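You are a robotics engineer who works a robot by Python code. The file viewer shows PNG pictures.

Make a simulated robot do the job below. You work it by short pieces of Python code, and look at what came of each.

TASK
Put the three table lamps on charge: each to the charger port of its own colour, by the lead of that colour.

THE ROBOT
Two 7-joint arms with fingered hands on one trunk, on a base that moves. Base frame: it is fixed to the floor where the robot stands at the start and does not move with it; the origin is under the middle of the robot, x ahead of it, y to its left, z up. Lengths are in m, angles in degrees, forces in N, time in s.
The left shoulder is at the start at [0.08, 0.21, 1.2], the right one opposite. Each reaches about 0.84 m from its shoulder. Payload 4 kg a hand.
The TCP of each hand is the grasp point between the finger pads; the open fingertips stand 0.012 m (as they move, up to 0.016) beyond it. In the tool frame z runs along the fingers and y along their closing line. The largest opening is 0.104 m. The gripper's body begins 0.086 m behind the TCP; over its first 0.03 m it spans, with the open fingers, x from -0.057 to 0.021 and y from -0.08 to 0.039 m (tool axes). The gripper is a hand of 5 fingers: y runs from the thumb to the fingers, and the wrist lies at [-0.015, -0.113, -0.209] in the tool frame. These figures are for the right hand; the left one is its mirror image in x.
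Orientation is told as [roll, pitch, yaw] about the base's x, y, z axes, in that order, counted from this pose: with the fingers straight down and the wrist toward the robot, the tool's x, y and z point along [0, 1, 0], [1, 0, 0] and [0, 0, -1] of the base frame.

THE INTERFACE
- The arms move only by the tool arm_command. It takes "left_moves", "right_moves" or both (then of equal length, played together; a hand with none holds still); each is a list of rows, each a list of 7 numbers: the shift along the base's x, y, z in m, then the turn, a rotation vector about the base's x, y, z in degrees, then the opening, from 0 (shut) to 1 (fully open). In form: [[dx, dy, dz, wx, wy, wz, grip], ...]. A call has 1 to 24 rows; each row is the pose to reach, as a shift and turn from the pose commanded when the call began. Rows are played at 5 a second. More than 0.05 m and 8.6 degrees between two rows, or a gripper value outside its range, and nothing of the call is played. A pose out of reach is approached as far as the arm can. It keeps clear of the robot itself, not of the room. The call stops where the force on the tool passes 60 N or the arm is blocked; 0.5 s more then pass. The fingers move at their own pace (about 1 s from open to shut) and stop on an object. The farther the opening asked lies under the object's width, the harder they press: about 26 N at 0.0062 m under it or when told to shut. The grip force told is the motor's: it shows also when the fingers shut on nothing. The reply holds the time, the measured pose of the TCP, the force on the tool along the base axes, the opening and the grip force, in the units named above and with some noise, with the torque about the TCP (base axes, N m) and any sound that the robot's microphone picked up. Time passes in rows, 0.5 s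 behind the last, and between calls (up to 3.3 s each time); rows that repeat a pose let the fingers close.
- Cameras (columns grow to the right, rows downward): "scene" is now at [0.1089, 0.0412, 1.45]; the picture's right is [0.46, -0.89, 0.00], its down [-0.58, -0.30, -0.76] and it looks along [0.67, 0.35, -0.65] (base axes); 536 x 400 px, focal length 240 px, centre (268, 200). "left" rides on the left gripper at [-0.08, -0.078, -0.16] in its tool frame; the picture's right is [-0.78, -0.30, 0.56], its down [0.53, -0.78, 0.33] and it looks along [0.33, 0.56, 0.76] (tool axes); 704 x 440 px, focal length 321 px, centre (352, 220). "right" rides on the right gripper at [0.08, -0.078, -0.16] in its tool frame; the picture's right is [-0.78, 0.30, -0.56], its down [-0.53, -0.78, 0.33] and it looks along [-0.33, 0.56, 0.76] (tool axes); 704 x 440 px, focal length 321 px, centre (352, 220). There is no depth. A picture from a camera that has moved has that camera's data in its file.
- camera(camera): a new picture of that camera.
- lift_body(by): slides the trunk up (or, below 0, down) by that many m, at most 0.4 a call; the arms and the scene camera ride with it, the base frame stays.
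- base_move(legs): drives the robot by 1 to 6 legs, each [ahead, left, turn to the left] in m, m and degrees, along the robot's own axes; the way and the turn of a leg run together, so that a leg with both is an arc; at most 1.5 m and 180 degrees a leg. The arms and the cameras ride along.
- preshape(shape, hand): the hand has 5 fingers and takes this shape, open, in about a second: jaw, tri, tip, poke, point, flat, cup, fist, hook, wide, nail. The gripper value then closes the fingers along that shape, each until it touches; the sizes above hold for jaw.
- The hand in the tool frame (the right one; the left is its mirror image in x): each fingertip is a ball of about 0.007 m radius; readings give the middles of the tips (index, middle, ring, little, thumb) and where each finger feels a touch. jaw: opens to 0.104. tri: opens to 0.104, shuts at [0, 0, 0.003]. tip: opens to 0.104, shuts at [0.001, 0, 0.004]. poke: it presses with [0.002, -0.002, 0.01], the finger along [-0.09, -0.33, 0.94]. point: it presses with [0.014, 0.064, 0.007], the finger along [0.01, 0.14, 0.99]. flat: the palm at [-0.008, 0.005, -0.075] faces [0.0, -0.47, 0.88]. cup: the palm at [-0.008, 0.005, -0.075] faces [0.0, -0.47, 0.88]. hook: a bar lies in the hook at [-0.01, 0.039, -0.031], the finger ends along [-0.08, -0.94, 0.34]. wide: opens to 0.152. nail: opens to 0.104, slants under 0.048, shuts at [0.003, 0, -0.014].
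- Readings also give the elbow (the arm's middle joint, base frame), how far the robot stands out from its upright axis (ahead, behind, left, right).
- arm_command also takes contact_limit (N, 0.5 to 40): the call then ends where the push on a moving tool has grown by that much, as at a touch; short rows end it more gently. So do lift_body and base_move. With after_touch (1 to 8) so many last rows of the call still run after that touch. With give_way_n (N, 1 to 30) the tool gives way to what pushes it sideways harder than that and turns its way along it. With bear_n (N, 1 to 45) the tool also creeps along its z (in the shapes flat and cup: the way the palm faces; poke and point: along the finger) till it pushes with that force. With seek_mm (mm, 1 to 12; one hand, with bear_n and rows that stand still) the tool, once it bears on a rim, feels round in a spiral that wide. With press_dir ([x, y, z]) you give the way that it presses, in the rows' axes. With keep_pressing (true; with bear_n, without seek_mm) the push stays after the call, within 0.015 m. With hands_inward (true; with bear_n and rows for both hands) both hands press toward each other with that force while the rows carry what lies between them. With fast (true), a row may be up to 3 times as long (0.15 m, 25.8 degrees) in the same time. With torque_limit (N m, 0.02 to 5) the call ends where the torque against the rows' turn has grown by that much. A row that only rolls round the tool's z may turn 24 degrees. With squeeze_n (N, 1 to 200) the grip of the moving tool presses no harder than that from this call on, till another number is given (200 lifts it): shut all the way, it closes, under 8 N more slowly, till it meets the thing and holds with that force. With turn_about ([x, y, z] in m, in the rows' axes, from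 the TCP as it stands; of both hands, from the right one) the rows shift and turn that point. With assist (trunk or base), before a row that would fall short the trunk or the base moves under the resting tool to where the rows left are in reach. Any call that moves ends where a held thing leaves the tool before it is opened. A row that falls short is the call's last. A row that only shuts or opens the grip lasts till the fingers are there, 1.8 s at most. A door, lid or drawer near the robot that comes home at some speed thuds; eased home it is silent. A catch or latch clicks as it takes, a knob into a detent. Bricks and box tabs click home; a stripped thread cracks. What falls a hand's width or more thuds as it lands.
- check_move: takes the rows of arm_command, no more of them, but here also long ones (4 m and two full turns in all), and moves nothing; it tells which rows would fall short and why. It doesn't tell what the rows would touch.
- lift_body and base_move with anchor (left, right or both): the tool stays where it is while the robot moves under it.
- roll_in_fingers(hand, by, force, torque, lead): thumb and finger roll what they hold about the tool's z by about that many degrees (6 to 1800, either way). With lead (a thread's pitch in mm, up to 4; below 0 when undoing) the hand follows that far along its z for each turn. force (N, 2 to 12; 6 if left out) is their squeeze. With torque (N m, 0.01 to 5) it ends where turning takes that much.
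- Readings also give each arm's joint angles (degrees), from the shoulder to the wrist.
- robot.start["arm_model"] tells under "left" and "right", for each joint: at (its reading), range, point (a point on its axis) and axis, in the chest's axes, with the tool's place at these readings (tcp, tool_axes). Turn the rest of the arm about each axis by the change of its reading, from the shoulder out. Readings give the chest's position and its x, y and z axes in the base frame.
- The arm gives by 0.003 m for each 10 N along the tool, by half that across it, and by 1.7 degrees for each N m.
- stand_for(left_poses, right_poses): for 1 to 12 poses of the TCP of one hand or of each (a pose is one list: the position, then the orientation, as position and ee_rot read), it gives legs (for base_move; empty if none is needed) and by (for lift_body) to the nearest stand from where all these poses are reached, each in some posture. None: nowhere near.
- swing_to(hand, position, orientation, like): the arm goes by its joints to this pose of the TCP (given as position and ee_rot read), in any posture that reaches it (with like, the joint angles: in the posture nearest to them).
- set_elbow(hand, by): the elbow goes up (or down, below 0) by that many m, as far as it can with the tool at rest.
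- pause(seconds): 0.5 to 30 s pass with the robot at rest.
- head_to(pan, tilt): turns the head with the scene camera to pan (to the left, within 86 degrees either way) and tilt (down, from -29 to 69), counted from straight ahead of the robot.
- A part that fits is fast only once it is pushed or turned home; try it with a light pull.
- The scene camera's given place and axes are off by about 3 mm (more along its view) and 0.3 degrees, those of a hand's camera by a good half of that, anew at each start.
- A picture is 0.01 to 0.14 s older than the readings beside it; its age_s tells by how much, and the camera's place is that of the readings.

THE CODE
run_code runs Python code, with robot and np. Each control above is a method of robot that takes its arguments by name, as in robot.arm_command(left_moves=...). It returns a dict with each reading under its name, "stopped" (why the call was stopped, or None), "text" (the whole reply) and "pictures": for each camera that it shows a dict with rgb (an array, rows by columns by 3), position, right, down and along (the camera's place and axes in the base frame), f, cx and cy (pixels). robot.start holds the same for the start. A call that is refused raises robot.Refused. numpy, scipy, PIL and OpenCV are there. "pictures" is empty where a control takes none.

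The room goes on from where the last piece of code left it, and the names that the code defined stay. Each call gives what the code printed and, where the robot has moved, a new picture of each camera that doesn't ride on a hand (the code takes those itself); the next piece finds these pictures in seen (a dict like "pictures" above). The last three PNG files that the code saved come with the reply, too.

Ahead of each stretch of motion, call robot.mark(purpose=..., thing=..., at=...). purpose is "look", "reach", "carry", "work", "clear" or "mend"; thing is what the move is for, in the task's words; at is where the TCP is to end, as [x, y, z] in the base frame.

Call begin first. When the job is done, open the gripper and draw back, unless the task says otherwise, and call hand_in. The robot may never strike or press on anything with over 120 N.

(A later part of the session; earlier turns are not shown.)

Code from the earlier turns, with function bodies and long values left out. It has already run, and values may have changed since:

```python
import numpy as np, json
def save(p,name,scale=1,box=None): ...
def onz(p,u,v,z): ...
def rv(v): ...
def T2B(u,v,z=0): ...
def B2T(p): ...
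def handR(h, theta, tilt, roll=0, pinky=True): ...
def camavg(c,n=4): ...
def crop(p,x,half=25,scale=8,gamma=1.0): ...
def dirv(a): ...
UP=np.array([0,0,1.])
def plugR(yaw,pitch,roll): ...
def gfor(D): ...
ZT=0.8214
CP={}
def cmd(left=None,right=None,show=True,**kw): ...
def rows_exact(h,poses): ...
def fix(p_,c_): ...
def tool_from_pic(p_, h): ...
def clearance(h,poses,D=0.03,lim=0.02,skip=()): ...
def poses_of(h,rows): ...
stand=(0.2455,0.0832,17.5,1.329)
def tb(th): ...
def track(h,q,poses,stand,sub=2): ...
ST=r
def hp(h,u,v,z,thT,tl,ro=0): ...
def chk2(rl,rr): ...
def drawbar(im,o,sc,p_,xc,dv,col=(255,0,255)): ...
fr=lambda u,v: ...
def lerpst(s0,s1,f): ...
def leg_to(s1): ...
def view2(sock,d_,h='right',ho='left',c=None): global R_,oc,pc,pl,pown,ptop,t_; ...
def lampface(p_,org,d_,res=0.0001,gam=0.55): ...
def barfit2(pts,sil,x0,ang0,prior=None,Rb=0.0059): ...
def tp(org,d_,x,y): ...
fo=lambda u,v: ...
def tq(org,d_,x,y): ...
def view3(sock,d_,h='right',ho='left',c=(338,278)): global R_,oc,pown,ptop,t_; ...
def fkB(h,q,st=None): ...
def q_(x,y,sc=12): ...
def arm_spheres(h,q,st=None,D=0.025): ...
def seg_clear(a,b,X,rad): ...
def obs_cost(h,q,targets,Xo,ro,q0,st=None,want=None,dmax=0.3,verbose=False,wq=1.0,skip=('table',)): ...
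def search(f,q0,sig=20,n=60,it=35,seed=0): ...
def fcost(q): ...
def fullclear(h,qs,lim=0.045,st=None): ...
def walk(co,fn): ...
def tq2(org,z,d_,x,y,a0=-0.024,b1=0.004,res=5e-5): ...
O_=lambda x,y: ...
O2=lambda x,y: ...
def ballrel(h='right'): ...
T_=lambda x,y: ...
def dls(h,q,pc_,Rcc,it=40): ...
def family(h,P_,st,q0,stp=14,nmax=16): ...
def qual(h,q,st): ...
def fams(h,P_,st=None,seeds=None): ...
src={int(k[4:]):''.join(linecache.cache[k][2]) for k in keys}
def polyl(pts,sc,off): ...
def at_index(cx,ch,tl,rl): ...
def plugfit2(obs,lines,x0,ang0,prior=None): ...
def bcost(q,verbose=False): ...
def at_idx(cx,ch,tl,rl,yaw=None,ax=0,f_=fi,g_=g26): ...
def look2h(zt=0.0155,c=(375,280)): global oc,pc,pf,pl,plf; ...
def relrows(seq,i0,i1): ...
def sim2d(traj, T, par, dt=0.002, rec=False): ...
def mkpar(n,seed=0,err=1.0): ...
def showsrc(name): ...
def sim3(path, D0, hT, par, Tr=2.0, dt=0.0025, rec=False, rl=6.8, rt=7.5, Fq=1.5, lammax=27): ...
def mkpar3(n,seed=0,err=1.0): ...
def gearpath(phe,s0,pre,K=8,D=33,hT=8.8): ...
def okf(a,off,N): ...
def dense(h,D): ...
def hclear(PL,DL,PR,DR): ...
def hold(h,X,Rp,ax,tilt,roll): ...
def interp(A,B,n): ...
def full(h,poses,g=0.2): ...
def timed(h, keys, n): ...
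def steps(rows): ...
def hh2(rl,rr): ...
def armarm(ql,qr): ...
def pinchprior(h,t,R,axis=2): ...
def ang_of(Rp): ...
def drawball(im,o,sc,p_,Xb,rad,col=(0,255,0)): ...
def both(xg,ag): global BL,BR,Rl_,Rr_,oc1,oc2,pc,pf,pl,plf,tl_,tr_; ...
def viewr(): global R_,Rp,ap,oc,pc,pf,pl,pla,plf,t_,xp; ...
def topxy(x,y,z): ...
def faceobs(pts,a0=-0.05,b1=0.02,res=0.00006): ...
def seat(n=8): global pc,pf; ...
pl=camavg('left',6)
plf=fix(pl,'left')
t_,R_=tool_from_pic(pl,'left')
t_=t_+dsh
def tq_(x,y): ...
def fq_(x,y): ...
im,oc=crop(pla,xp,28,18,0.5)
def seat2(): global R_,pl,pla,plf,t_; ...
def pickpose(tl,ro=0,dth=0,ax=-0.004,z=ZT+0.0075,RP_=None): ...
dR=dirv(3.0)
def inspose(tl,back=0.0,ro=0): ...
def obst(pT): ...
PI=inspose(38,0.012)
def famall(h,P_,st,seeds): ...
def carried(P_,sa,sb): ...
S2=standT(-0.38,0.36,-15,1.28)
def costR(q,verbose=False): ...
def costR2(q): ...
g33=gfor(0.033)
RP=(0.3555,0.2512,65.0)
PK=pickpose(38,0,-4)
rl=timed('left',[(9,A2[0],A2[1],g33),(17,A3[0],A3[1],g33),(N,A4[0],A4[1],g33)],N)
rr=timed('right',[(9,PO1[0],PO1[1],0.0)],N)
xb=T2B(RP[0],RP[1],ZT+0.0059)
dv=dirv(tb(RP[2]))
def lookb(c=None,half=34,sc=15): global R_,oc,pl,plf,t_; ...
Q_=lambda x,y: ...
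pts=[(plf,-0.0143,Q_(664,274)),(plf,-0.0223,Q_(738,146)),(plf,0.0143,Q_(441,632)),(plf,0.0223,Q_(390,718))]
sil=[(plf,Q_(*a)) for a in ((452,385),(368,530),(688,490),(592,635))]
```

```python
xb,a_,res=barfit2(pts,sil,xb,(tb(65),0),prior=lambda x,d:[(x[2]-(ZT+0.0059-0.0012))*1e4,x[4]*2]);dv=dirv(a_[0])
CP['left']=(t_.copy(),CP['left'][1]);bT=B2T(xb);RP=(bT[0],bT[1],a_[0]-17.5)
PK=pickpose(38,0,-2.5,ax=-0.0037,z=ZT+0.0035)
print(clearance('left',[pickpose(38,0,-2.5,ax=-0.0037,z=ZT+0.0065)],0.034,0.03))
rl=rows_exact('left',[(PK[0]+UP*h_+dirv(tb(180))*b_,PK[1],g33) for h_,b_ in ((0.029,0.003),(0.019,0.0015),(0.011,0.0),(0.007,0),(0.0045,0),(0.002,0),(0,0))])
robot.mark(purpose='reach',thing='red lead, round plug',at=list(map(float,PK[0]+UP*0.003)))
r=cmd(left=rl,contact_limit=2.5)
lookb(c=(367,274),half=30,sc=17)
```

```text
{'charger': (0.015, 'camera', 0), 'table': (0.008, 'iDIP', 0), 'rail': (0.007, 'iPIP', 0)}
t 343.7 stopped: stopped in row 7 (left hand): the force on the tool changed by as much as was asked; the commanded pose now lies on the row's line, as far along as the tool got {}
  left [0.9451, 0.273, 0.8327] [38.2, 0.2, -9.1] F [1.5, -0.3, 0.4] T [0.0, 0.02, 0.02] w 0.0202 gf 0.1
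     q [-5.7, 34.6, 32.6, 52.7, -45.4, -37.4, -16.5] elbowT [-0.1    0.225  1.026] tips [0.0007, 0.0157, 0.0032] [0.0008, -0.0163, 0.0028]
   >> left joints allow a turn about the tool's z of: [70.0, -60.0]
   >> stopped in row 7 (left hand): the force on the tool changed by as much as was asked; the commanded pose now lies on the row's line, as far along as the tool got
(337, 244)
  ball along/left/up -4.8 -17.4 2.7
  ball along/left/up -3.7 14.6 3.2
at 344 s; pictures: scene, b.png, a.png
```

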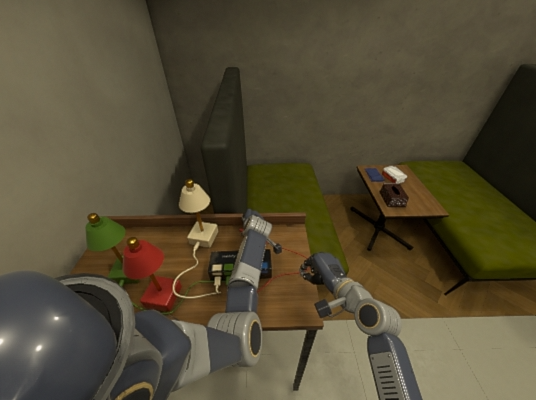

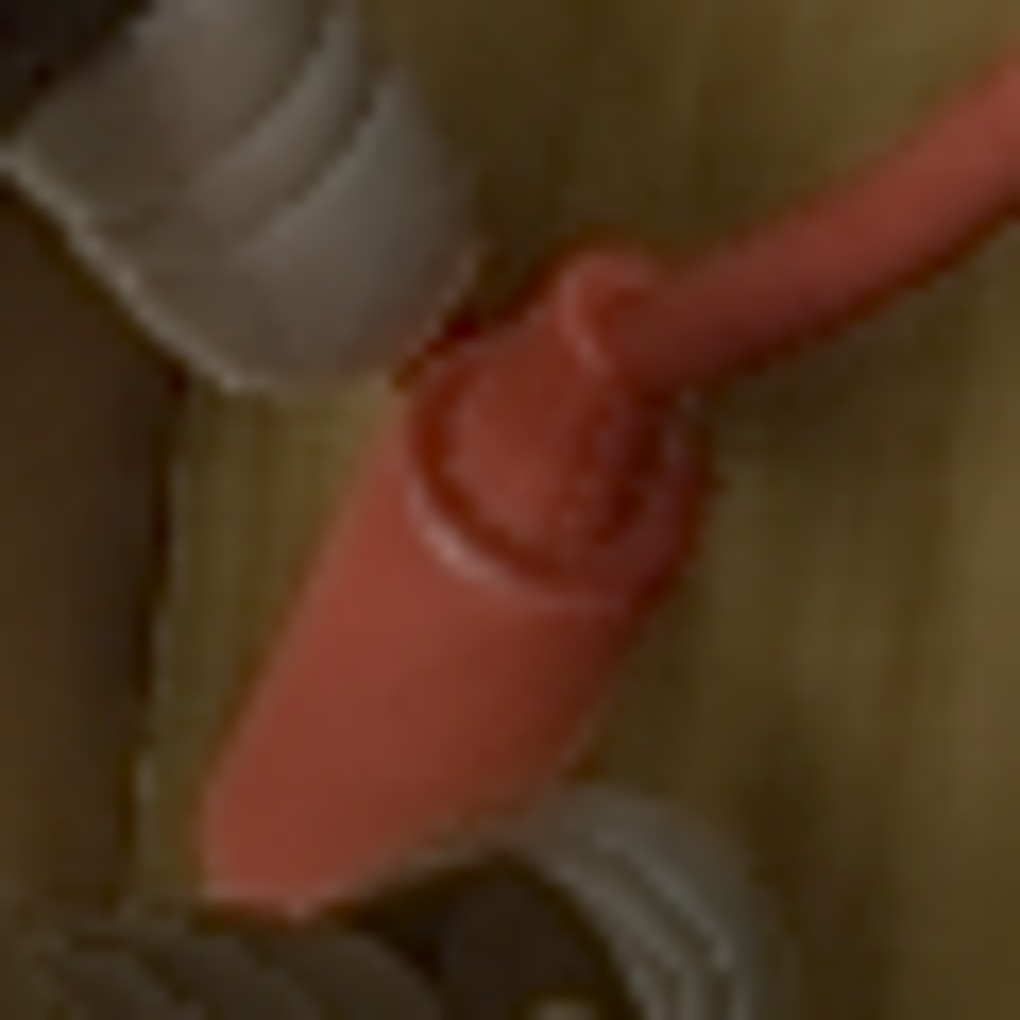

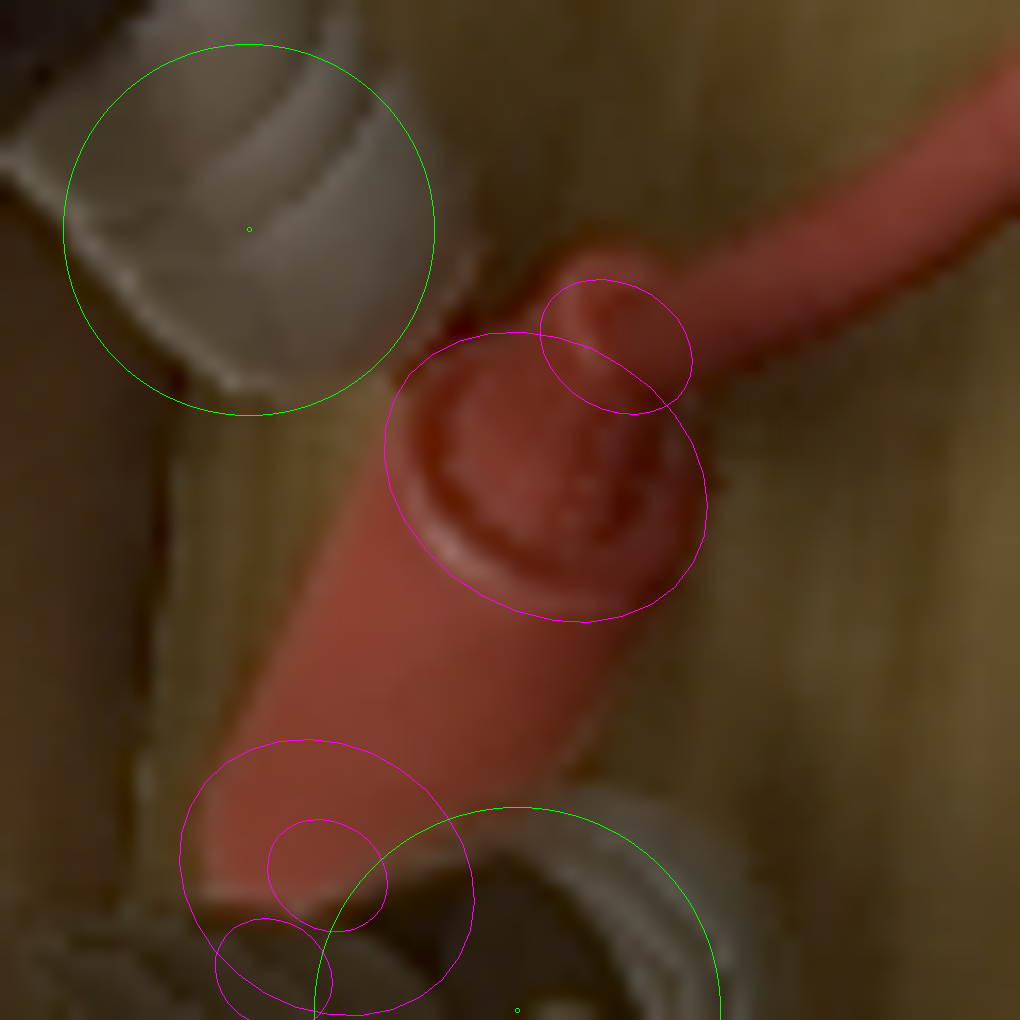

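```python
s_=np.cross(UP,dv)*0.0012-UP*0.0026
r=cmd(left=[list(s_)+[0,0,0,g33],list(s_)+[0,0,0,g33],list(s_)+[0,0,0,0.0]],squeeze_n=5)
lookb(c=(367,274),half=30,sc=17)
```

```text
t 344.8 stopped: None {}
  left [0.9448, 0.2732, 0.833] [38.2, -0.1, -9.3] F [0.3, -0.1, 3.7] T [-0.01, -0.07, 0.01] w 0.0076 gf 1.2
     q [-5.7, 34.3, 32.5, 52.9, -45.4, -37.1, -16.4] elbowT [-0.101  0.229  1.022] tips [-0.0008, 0.014, 0.0051] [-0.0002, -0.0101, 0.0027]
   >> left_mean force: [0.47, -0.49, 3.14]
   >> left_touch: [[-0.0022, 0.0151, 0.0115], -, -, -, [-0.001, -0.0036, 0.0041]]
   >> right_mean force: [0.25, -0.06, 0.05]
   >> left joints allow a turn about the tool's z of: [70.0, -60.0]
(337, 244)
  ball along/left/up -5.1 -13.9 2.0
  ball along/left/up -5.2 10.2 4.2
at 345 s; pictures: scene, b.png, a.png
```

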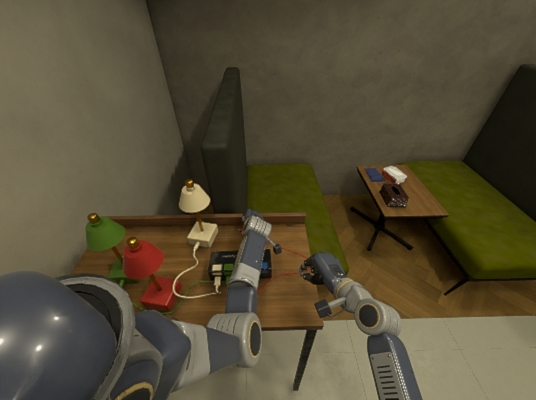

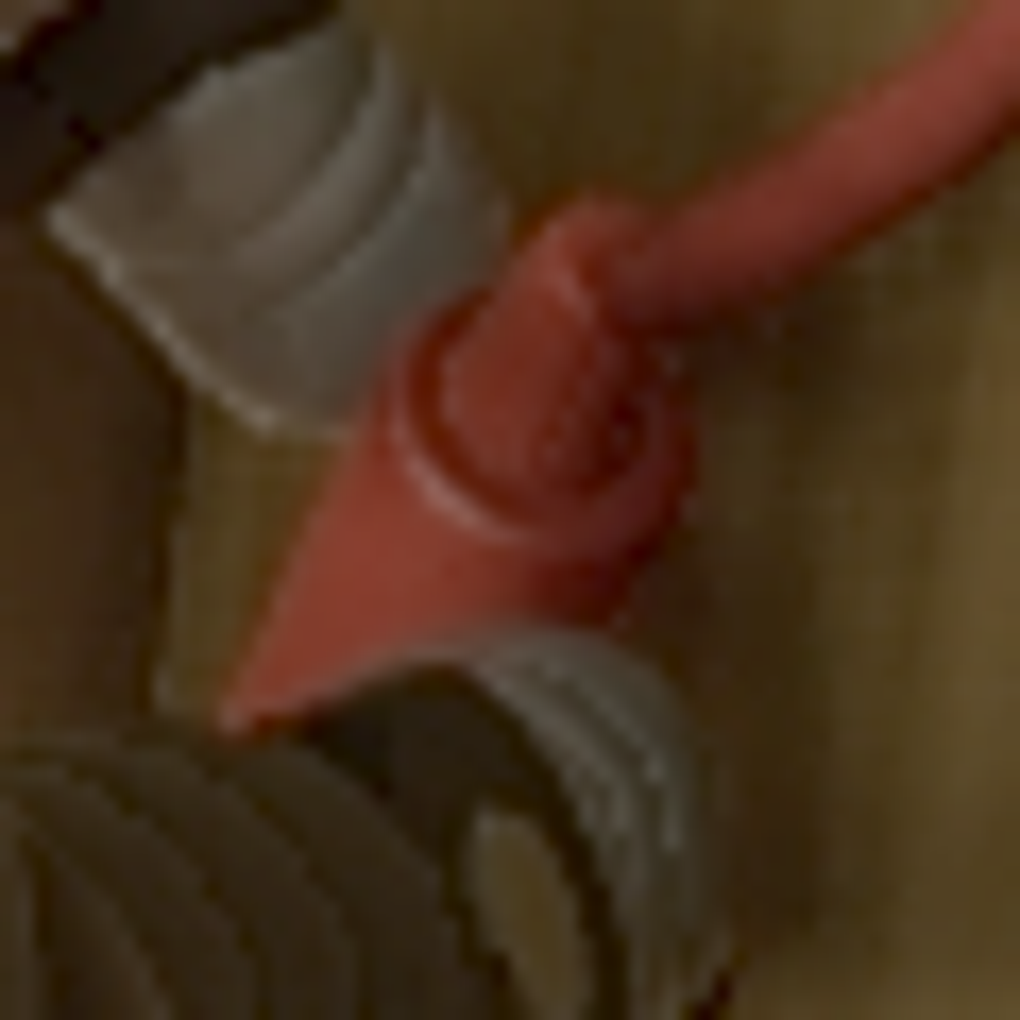

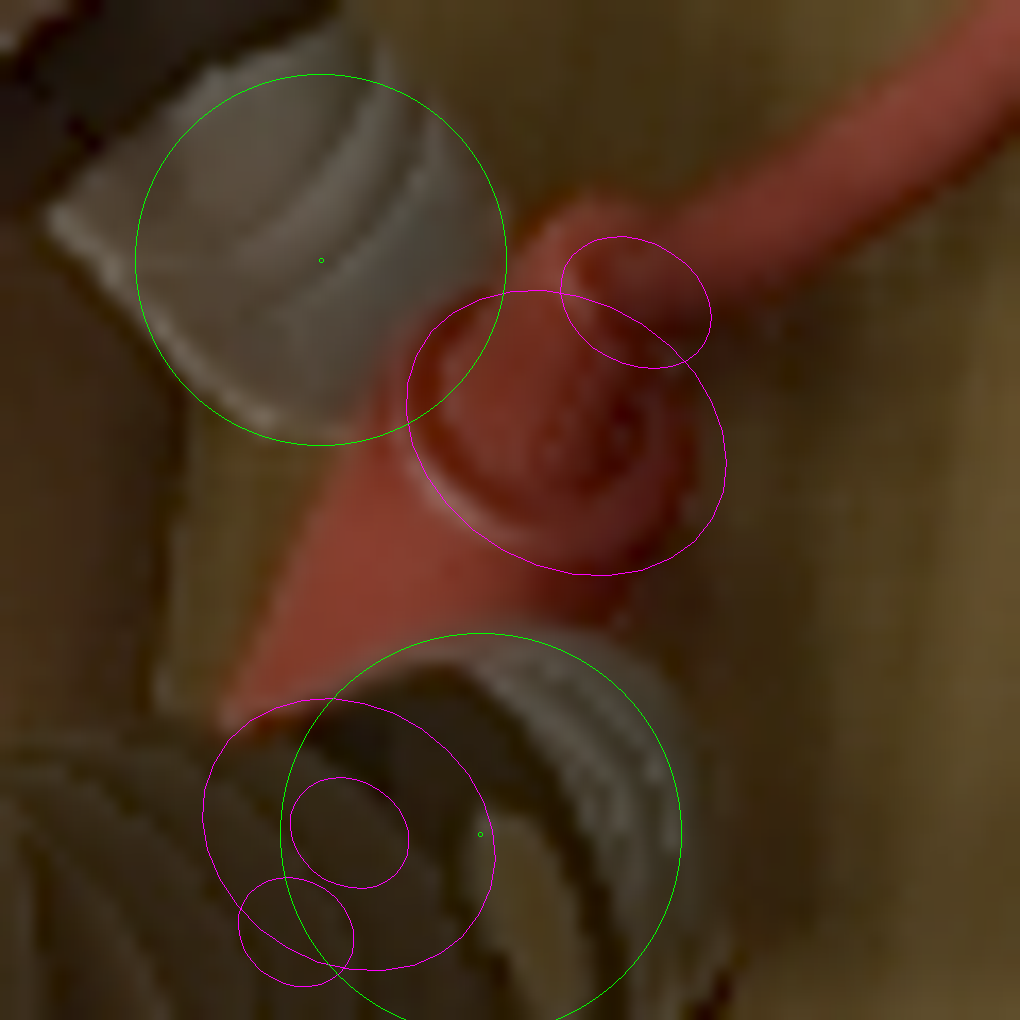

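```python
rs=[robot.camera(camera='left') for _ in range(6)]
for r in rs[::2]: print(r.get('clock'),r.get('left_fingertips',[None]*5)[0],r.get('left_fingertips',[None]*5)[4],r.get('left_touch'),r.get('left_grip_force'),r.get('left_force'),r.get('left_position'))
lookb(c=(367,274),half=30,sc=17)
```

```text
None None None None None None None
None None None None None None None
None None None None None None None
(337, 244)
  ball along/left/up -5.1 -13.9 2.0
  ball along/left/up -5.2 10.2 4.2
at 345 s; pictures: b.png, a.png
```

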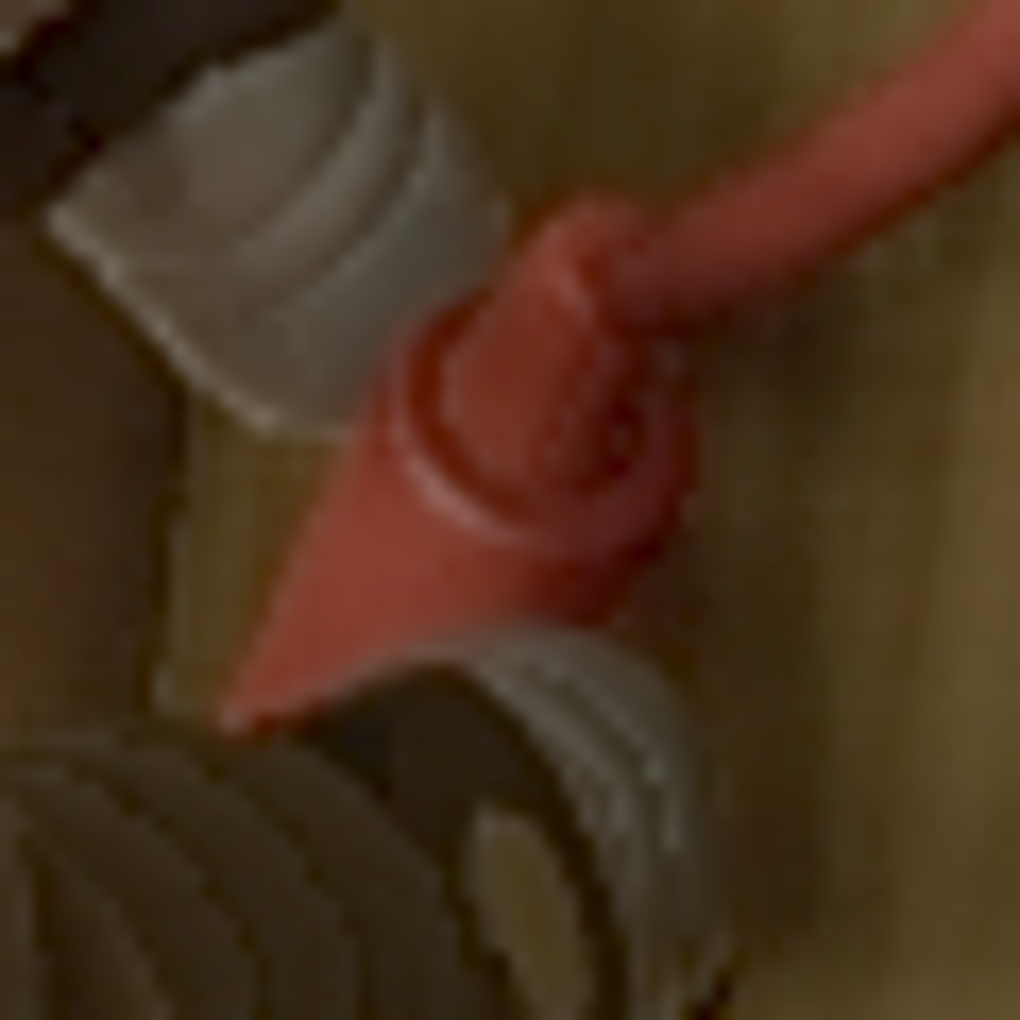

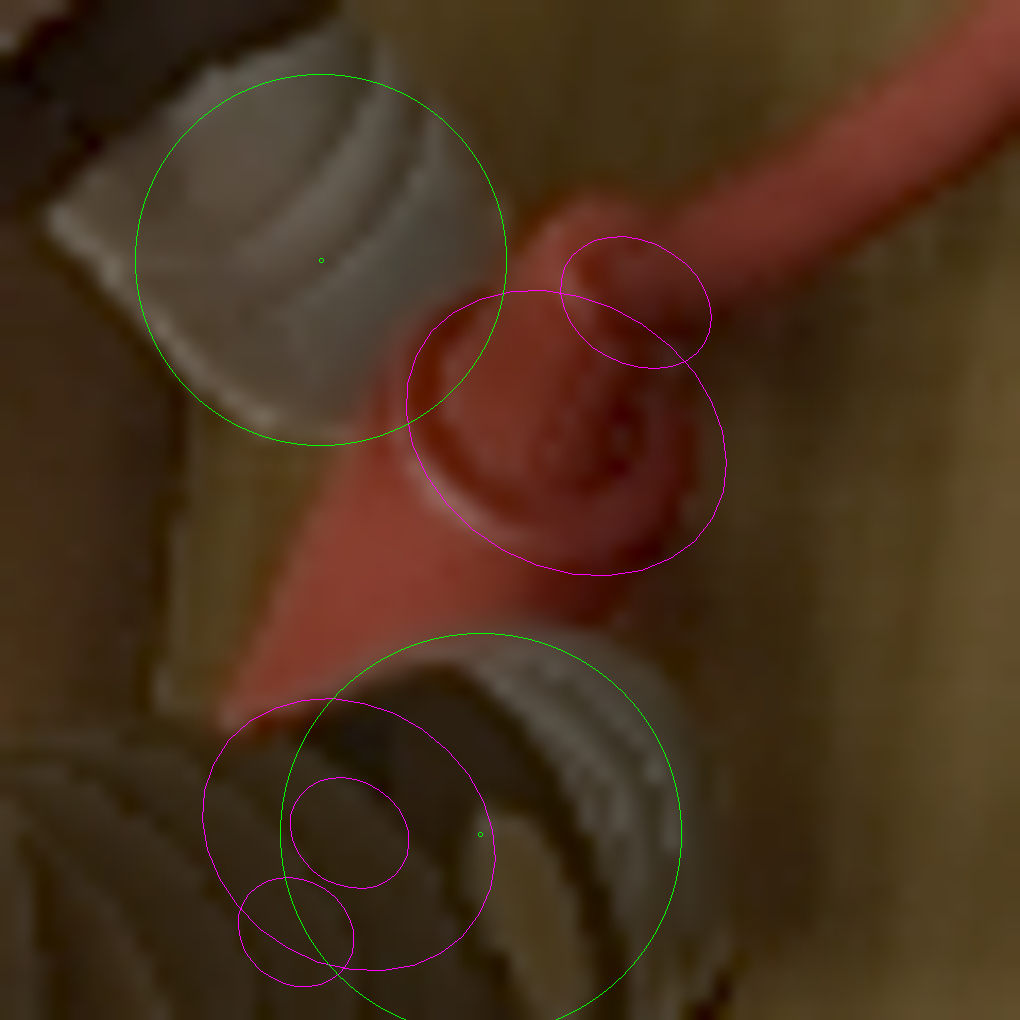

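```python
ia=R_@np.array(ST['left_fingertips'][0]);w_=dv*-5.0;Rw=rv(w_)
s_=ia-Rw@ia+np.cross(UP,dv)*(-0.0008)-UP*0.0002;print(s_,clearance('left',[(t_+s_,Rw@R_)],0.029,0.03))
g29=gfor(0.029)
r=cmd(left=[list(s_*0.4)+list(w_*0.4)+[g29],list(s_)+list(w_)+[g29],list(s_)+list(w_)+[g29],list(s_)+list(w_)+[0.0]],squeeze_n=6)
lookb(c=(367,274),half=30,sc=17)
```

```text
[ 0.00046118 -0.00005816 -0.00144585] {'charger': (0.008, 'camera', 0), 'table': (0.01, 'tIP', 0), 'rail': (0.011, 'iPIP', 0)}
t 346.7 stopped: None {}
  left [0.944, 0.2739, 0.8317] [38.7, -5.1, -9.4] F [0.7, 0.3, 6.0] T [0.03, -0.03, 0.02] w 0.0061 gf 5.7
     q [-6.6, 31.2, 32.6, 55.0, -46.7, -31.9, -11.6] elbowT [-0.115  0.237  1.016] tips [-0.0012, 0.011, 0.0042] [0.0024, -0.0102, 0.0016]
   >> left_mean force: [-0.28, -1.31, 4.34]
   >> left_touch: [[-0.0014, 0.0073, 0.0074], -, -, -, [0.0, -0.0055, 0.0051]]
   >> right_mean force: [0.06, -0.14, 0.0]
   >> left joints allow a turn about the tool's z of: [80.0, 0.0]
(337, 244)
  ball along/left/up -6.1 -11.6 1.8
  ball along/left/up -4.1 9.8 4.1
at 347 s; pictures: scene, b.png, a.png
```

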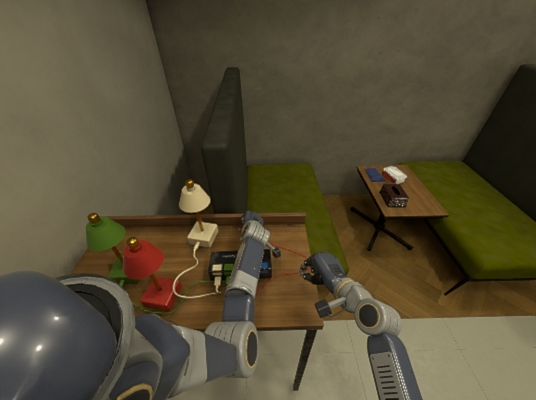

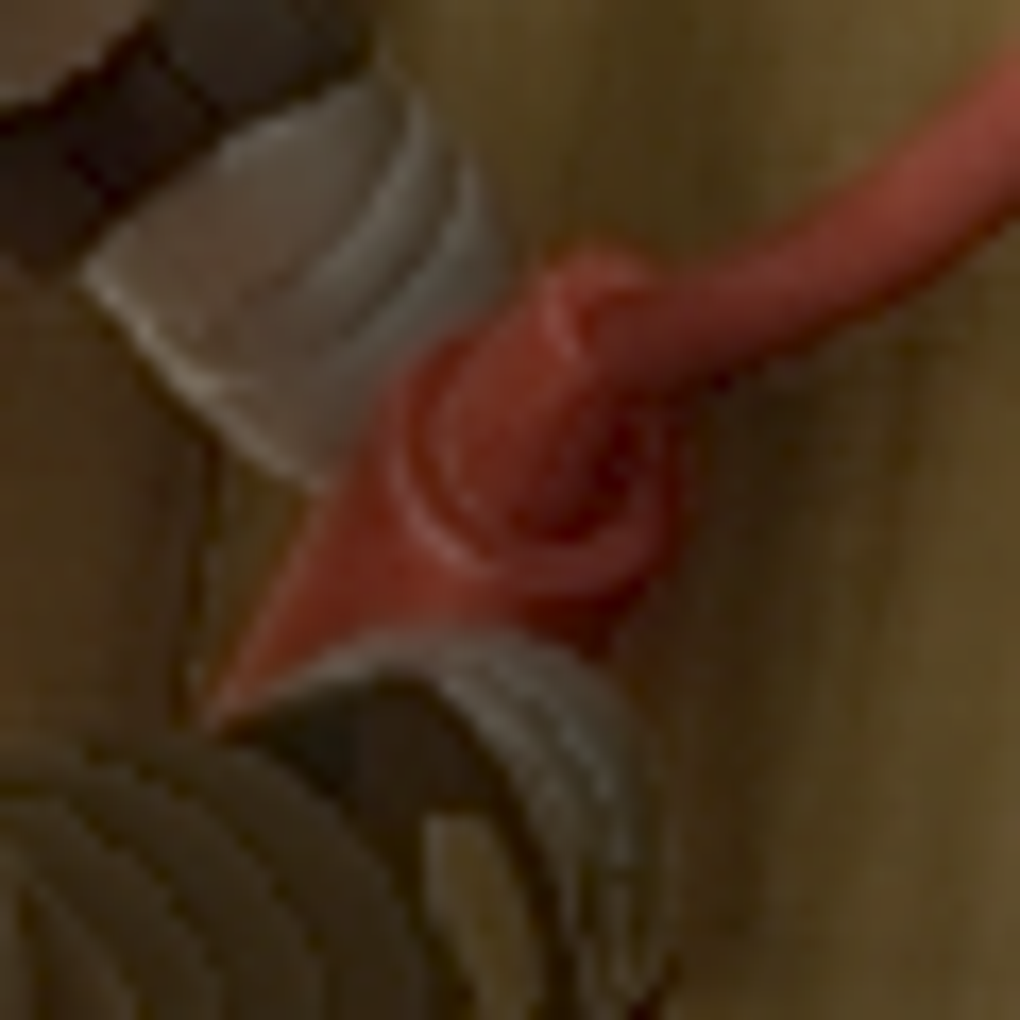

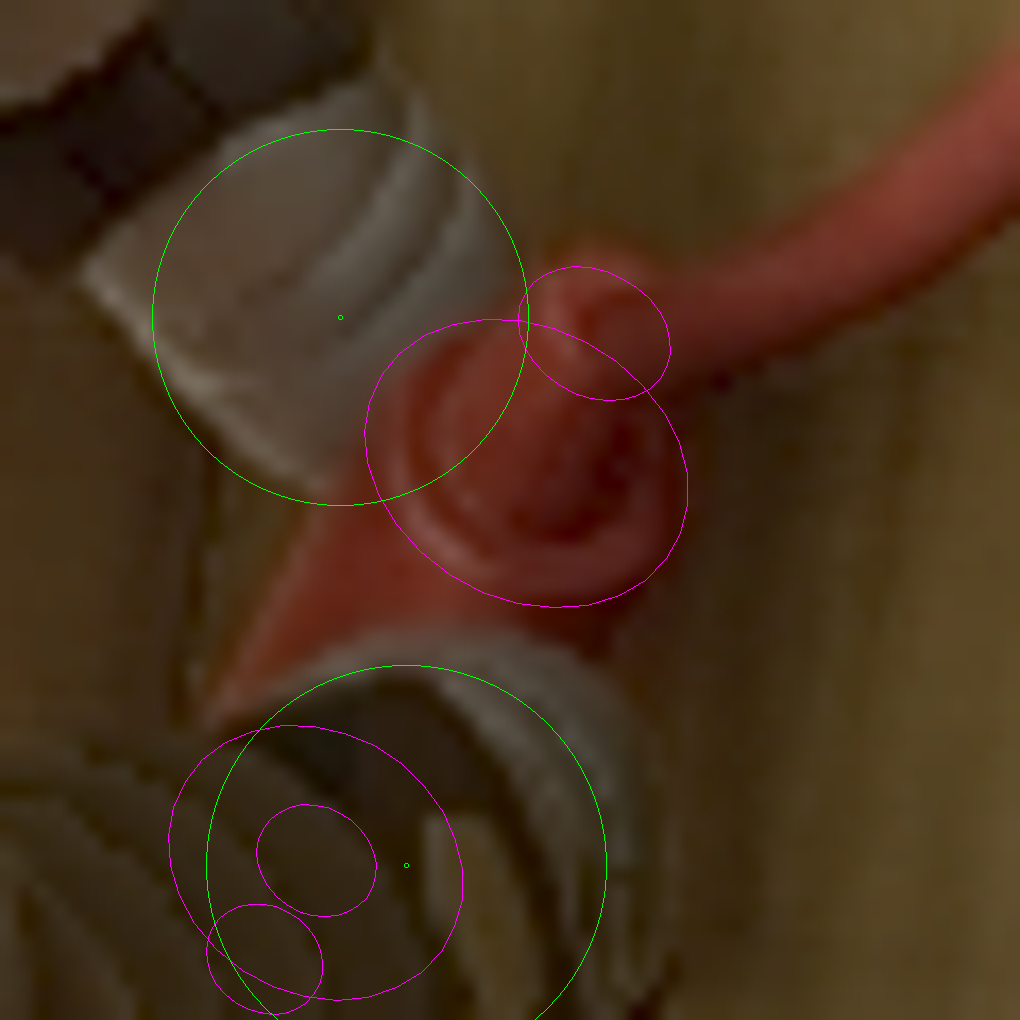

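```python
RID2=(PI[0]-dR*0.03+UP*0.075-np.cross(UP,dR)*0.02,PI[1]);RID1=carried(RID2,S2,stand)
robot.mark(purpose='carry',thing='red lead, round plug',at=list(map(float,RID1[0])))
bk=dirv(tb(180))
r=cmd(left=[list(UP*h_+bk*b_)+list(dv*a_)+[0.0] for h_,b_,a_ in ((0.005,0,0),(0.012,0.001,1),(0.02,0.003,2))],squeeze_n=5)
xb=xb+UP*0.016+bk*0.003
lookb(c=(367,274),half=24,sc=22)
```

```text
t 348.6 stopped: None {}
  left [0.9403, 0.2724, 0.8492] [38.1, -3.0, -9.2] F [-0.1, -0.4, 0.4] T [0.03, -0.03, 0.02] w 0.0044 gf 3.2
     q [-7.1, 31.8, 32.2, 58.9, -42.1, -37.7, -17.3] elbowT [-0.116  0.232  1.019] tips [-0.0012, 0.011, 0.0042] [0.0011, -0.0107, 0.0029]
   >> left_touch: [[-0.0013, 0.0064, 0.0059], -, -, -, [0.0004, -0.0051, 0.0048]]
   >> left joints allow a turn about the tool's z of: [80.0, -70.0]
(343, 250)
  ball along/left/up -5.6 -10.8 4.1
  ball along/left/up -3.8 11.0 5.4
at 349 s; pictures: scene, b.png, a.png
```

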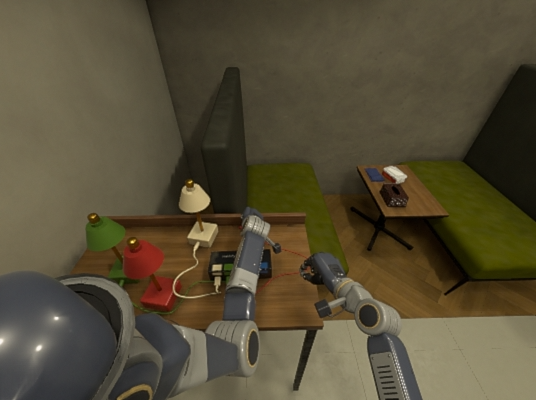

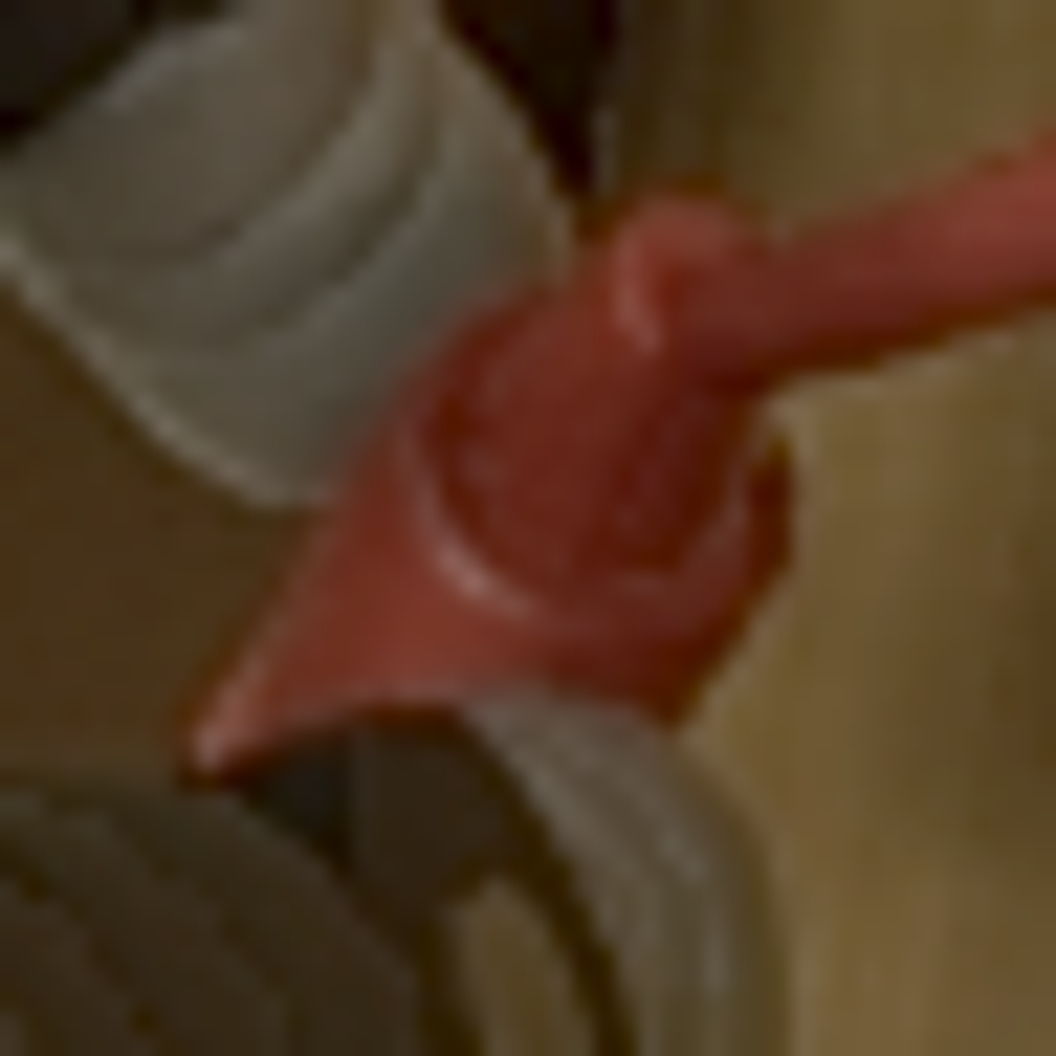

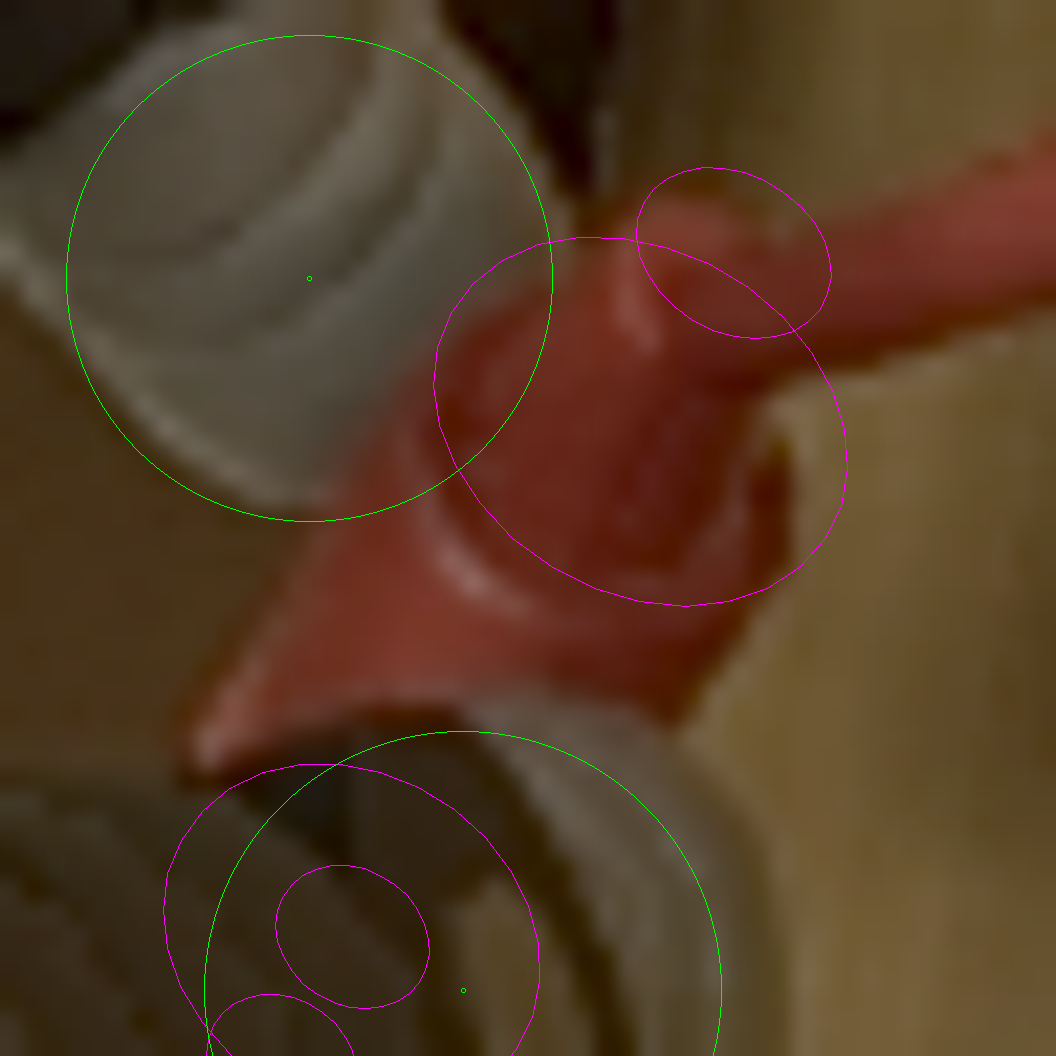

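```python
old=pl
lookb(c=(367,274),half=24,sc=22)
a=old['rgb'].astype(float)[250:298,343:391];b=pl['rgb'].astype(float)[250:298,343:391]
print(np.abs(a-b).mean())
```

```text
(343, 250)
  ball along/left/up -5.6 -10.8 4.1
  ball along/left/up -3.8 11.0 5.4
0.5421006944444444
at 349 s; pictures: b.png, a.png
```

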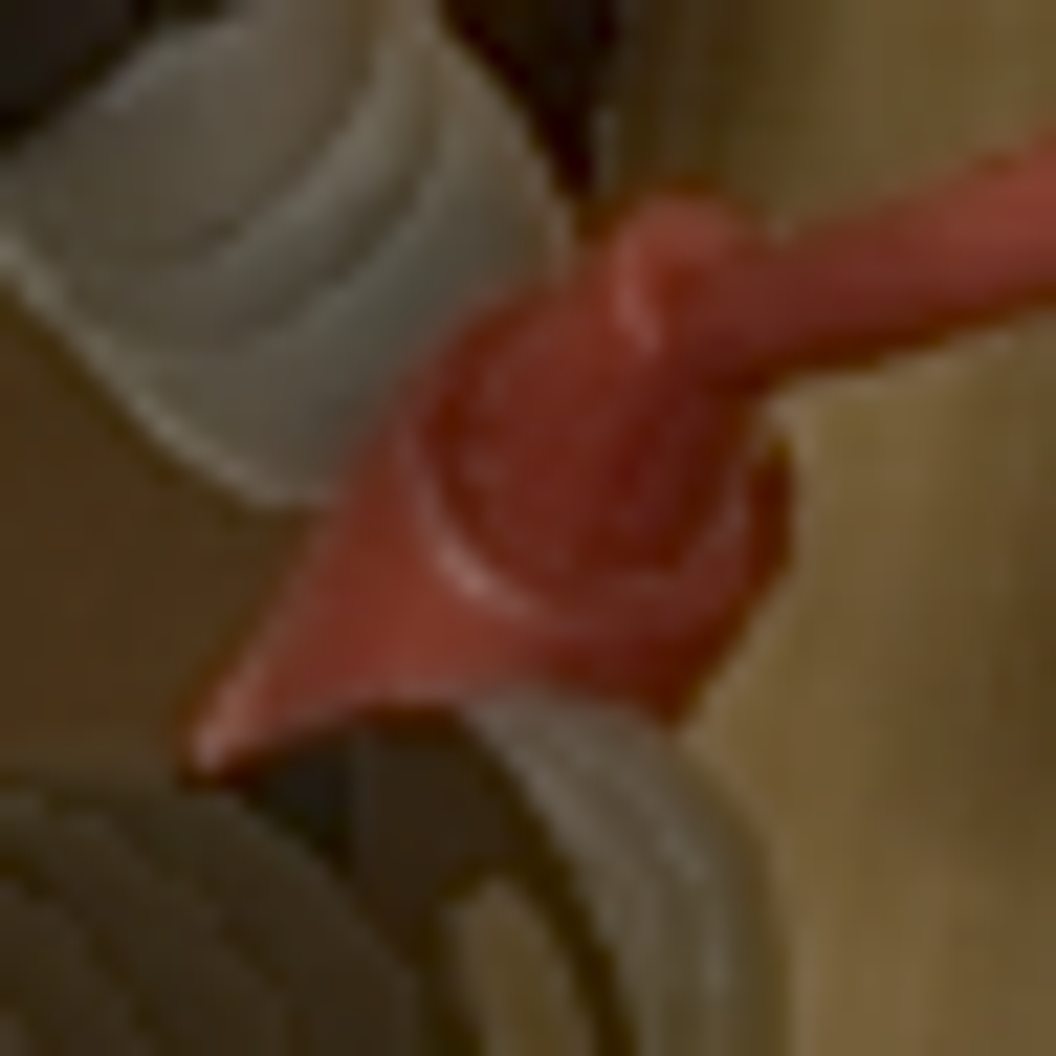

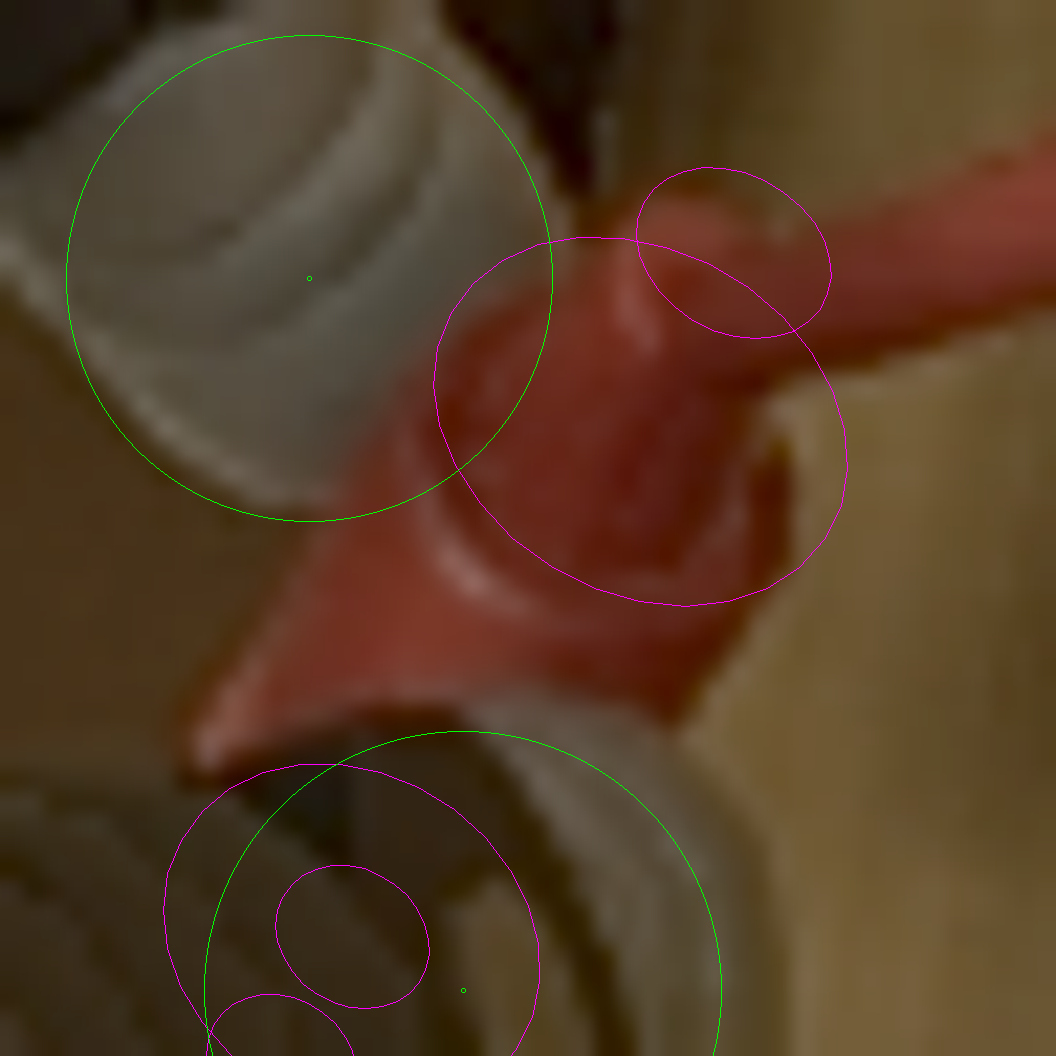

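```python
Q_=lambda x,y:(oc[0]+x/22,oc[1]+y/22)
pts=[(plf,-0.0143,Q_(597,457)),(plf,-0.0223,Q_(700,285))];sil=[(plf,Q_(*a)) for a in ((330,505),(232,680),(745,625),(690,705))]
def pinchB(h,t,R):
    a,b=[t+R@np.array(ST[h+'_fingertips'][k]) for k in (0,4)];m=(a+b)/2;d=(a-b)/np.linalg.norm(a-b)
    return lambda x,dv:np.r_[((x[:3]-m)@d-0.0003)*1500,((x[:3]-m)@dv-0.005)*600,dv@d*8,x[4]*0.15]
xb,ab,res=barfit2(pts,sil,xb,(tb(65),0),prior=pinchB('left',t_,R_));dv=plugR(ab[0],ab[1],0)[:,0];print(ab[0]-17.5,ab[1],res);ballrel('left')
inB=(R_.T@(xb-t_),R_.T@dv);print(inB)
CP['left']=(t_.copy(),CP['left'][1])
def lpose(X,hd,ro,tl=38.1):   # left pose for the present grip
    Rh=handR('left',hd,tl,ro);return (X-Rh@inB[0],Rh)
qL=np.array(ST['left_joint angles']);qR=np.array(ST['right_joint angles']);out=[]
for u,v in ((0.07,0.135),(0.1,0.15),(0.06,0.17),(0.04,0.12)):
  for zz in (0.115,0.15):
    for hd in (0,15,30):
      for ro in (-15,-5):
        for rR in (50,65):
          X=T2B(u,v,ZT+zz);PLh=lpose(X,hd,ro)
          trL=track('left',qL,interp(CP['left'],hp('left',0.27,0.225,0.92,50,38,0),4)+interp(hp('left',0.27,0.225,0.92,50,38,0),PLh,8),stand)
          PL2=hold('left',X,plugR(hd,0,ro),-0.004,55,0);trL2=track('left',trL[-1][0],interp(PLh,PL2,3),stand)
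          for tR_ in (0,):
            PRh=hold('right',X,plugR(hd,0,0),0.0085,tR_,rR);trR=track('right',qR,interp(CP['right'],PRh,10),stand)
            if max(t[2] for t in trL+trL2+trR)>0.001: continue
            cR=qual('right',trR[-1][0],stand);cL=qual('left',trL2[-1][0],stand)
            out.append((u,v,zz,hd,ro,rR,float(hclear(PLh,0.023,PRh,0.034)[0]),float(hclear(PL2,0.033,PRh,0.024)[0]),trR[-1][0].tolist(),trL[-1][0].tolist(),trL2[-1][0].tolist(),round(cR[0]),round(cR[1],3),round(cL[0]),float(min(abs(t[0][5]) for t in trL+trL2))))
out.sort(key=lambda o:-min(o[6]/3,o[7]/3,o[11]/20,o[12]/0.03,o[13]/12,o[14]/25))
for o in out[:10]: print(o)
print(len(out))
```

```text
62.84850105689951 -0.6215414500158322 [ 0.3 -0.5 -0.2  0.3 -0.3 -0.2 -0.2 -0.3 -0.2  0.3 -0.3 -0.1]
  ball along/left/up -5.9 -10.7 3.2
  ball along/left/up -5.0 11.1 4.5
(array([0.00180017, 0.00015095, 0.00994731]), array([0.78005404, 0.00662362, 0.62567709]))
(0.07, 0.135, 0.115, 0, -15, 65, 5.5, 3.3, [-21.0, 37.0, 0.0, 28.0, 105.0, -86.0, -116.0], [-10.0, -10.0, 33.0, 112.0, 63.0, -77.0, -108.0], [-8.0, -23.0, 25.0, 112.0, 78.0, -53.0, -131.0], 26, np.float64(0.089), 35, 42.0)
(0.07, 0.135, 0.15, 0, -15, 65, 5.5, 3.3, [-21.0, 35.0, -0.0, 39.0, 105.0, -84.0, -108.0], [-8.0, -6.0, 33.0, 117.0, 61.0, -83.0, -103.0], [-7.0, -22.0, 26.0, 118.0, 73.0, -57.0, -124.0], 31, np.float64(0.119), 29, 42.0)
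(0.1, 0.15, 0.15, 0, -15, 65, 5.5, 3.3, [-23.0, 43.0, 0.0, 26.0, 106.0, -83.0, -113.0], [-3.0, 1.0, 34.0, 112.0, 60.0, -90.0, -106.0], [-4.0, -14.0, 30.0, 113.0, 73.0, -65.0, -125.0], 24, np.float64(0.111), 34, 42.0)
(0.06, 0.17, 0.115, 0, -15, 65, 5.5, 3.3, [-25.0, 34.0, -1.0, 33.0, 108.0, -81.0, -116.0], [-7.0, -13.0, 38.0, 114.0, 68.0, -82.0, -112.0], [-3.0, -26.0, 28.0, 113.0, 83.0, -60.0, -136.0], 31, np.float64(0.068), 34, 42.0)
(0.06, 0.17, 0.15, 0, -15, 65, 5.5, 3.3, [-25.0, 31.0, -2.0, 44.0, 107.0, -79.0, -108.0], [-5.0, -9.0, 38.0, 119.0, 66.0, -89.0, -107.0], [-1.0, -24.0, 29.0, 119.0, 79.0, -64.0, -129.0], 36, np.float64(0.095), 28, 42.0)
(0.04, 0.12, 0.115, 0, -15, 65, 5.5, 3.3, [-19.0, 30.0, 0.0, 39.0, 104.0, -87.0, -112.0], [-16.0, -17.0, 31.0, 117.0, 63.0, -68.0, -105.0], [-13.0, -30.0, 21.0, 116.0, 78.0, -44.0, -131.0], 28, np.float64(0.098), 31, 42.0)
(0.04, 0.12, 0.15, 0, -15, 65, 5.5, 3.3, [-18.0, 28.0, -0.0, 49.0, 104.0, -85.0, -104.0], [-13.0, -14.0, 31.0, 122.0, 61.0, -75.0, -99.0], [-11.0, -29.0, 21.0, 122.0, 72.0, -48.0, -123.0], 30, np.float64(0.129), 25, 42.0)
(0.04, 0.12, 0.15, 15, -15, 65, 5.5, 3.3, [-19.0, 45.0, -2.0, 22.0, 101.0, -100.0, -111.0], [-22.0, -24.0, 25.0, 128.0, 44.0, -51.0, -79.0], [-20.0, -35.0, 11.0, 125.0, 36.0, -20.0, -86.0], 15, np.float64(0.126), 22, 20.0)
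(0.06, 0.17, 0.15, 15, -15, 65, 5.5, 3.3, [-25.0, 51.0, -3.0, 11.0, 103.0, -96.0, -117.0], [-13.0, -22.0, 34.0, 126.0, 59.0, -62.0, -92.0], [-12.0, -36.0, 21.0, 125.0, 68.0, -31.0, -115.0], 9, np.float64(0.097), 22, 31.0)
(0.07, 0.135, 0.115, 0, -5, 65, 4.0, 1.1, [-21.0, 37.0, 0.0, 28.0, 105.0, -86.0, -116.0], [-12.0, -9.0, 30.0, 117.0, 50.0, -78.0, -104.0], [-12.0, -23.0, 23.0, 117.0, 62.0, -51.0, -124.0], 26, np.float64(0.089), 30, 42.0)
50
at 349 s; pictures: none, as the robot has not moved
```

```python
XH=T2B(0.075,0.15,ZT+0.13);hdH=1.0;g34=gfor(0.034)
PLh=lpose(XH,hdH,-13);PRh=hold('right',XH,plugR(hdH,0,0),0.0085,0,63);PRa=(PRh[0]-PRh[1][:,2]*0.028+dirv(hdH)*0.005,PRh[1])
C1=hp('left',0.33,0.24,0.895,58,38,-3);C2=hp('left',0.215,0.205,0.93,27,38,-7)
N=19
rl=timed('left',[(4,C1[0],C1[1],0.0),(11,C2[0],C2[1],0.0),(N,PLh[0],PLh[1],0.0)],N)
mR=interp(CP['right'],PRa,10)
rr=timed('right',[(14,mR[6][0]-dirv(107.5)*0.025+UP*0.01,mR[7][1],g34),(N,PRa[0],PRa[1],g34)],N)
trL=track('left',qL,poses_of('left',rl),stand);trR=track('right',qR,poses_of('right',rr),stand)
print(steps(rl),steps(rr),trL[-1],trR[-1],fullclear('left',[t[0] for t in trL],0.08),fullclear('right',[t[0] for t in trR],0.06),sep='\n')
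print([float(armarm(a[0],b[0])) for a,b in zip(trL,trR)]);print(chk2(rl,rr));print([hclear(PLh,0.022,P_,0.034)[0] for P_ in [PRa]+interp(PRa,PRh,4)],track('right',trR[-1][0],[PRh],stand))
```

```text
(np.float64(0.026), np.float64(7.3))
(np.float64(0.012), np.float64(4.8))
(array([  -5.,   -8.,   32.,  115.,   60.,  -82., -107.]), array([-0.279,  0.347,  0.986]), 0.0001)
(array([ -20.,   37.,    1.,   36.,  101.,  -86., -108.]), array([-0.263, -0.069,  1.028]), 0.0)
{'charger': (0.03, 24, 0), 'table': (0.023, 5, 0), 'rail': (0.021, 1, 0)}
{}
[0.078, 0.06, 0.055, 0.06, 0.067, 0.062, 0.073, 0.08, 0.092, 0.106, 0.091, 0.077, 0.069, 0.052, 0.038, 0.032, 0.026, 0.013, 0.016]
every row is in reach
left 
[np.float64(14.2), np.float64(10.8), np.float64(8.9), np.float64(8.5), np.float64(4.7)] [(array([ -23.,   37.,    1.,   32.,  102.,  -83., -112.]), array([-0.258, -0.059,  1.03 ]), 0.0)]
at 349 s; pictures: scene
```

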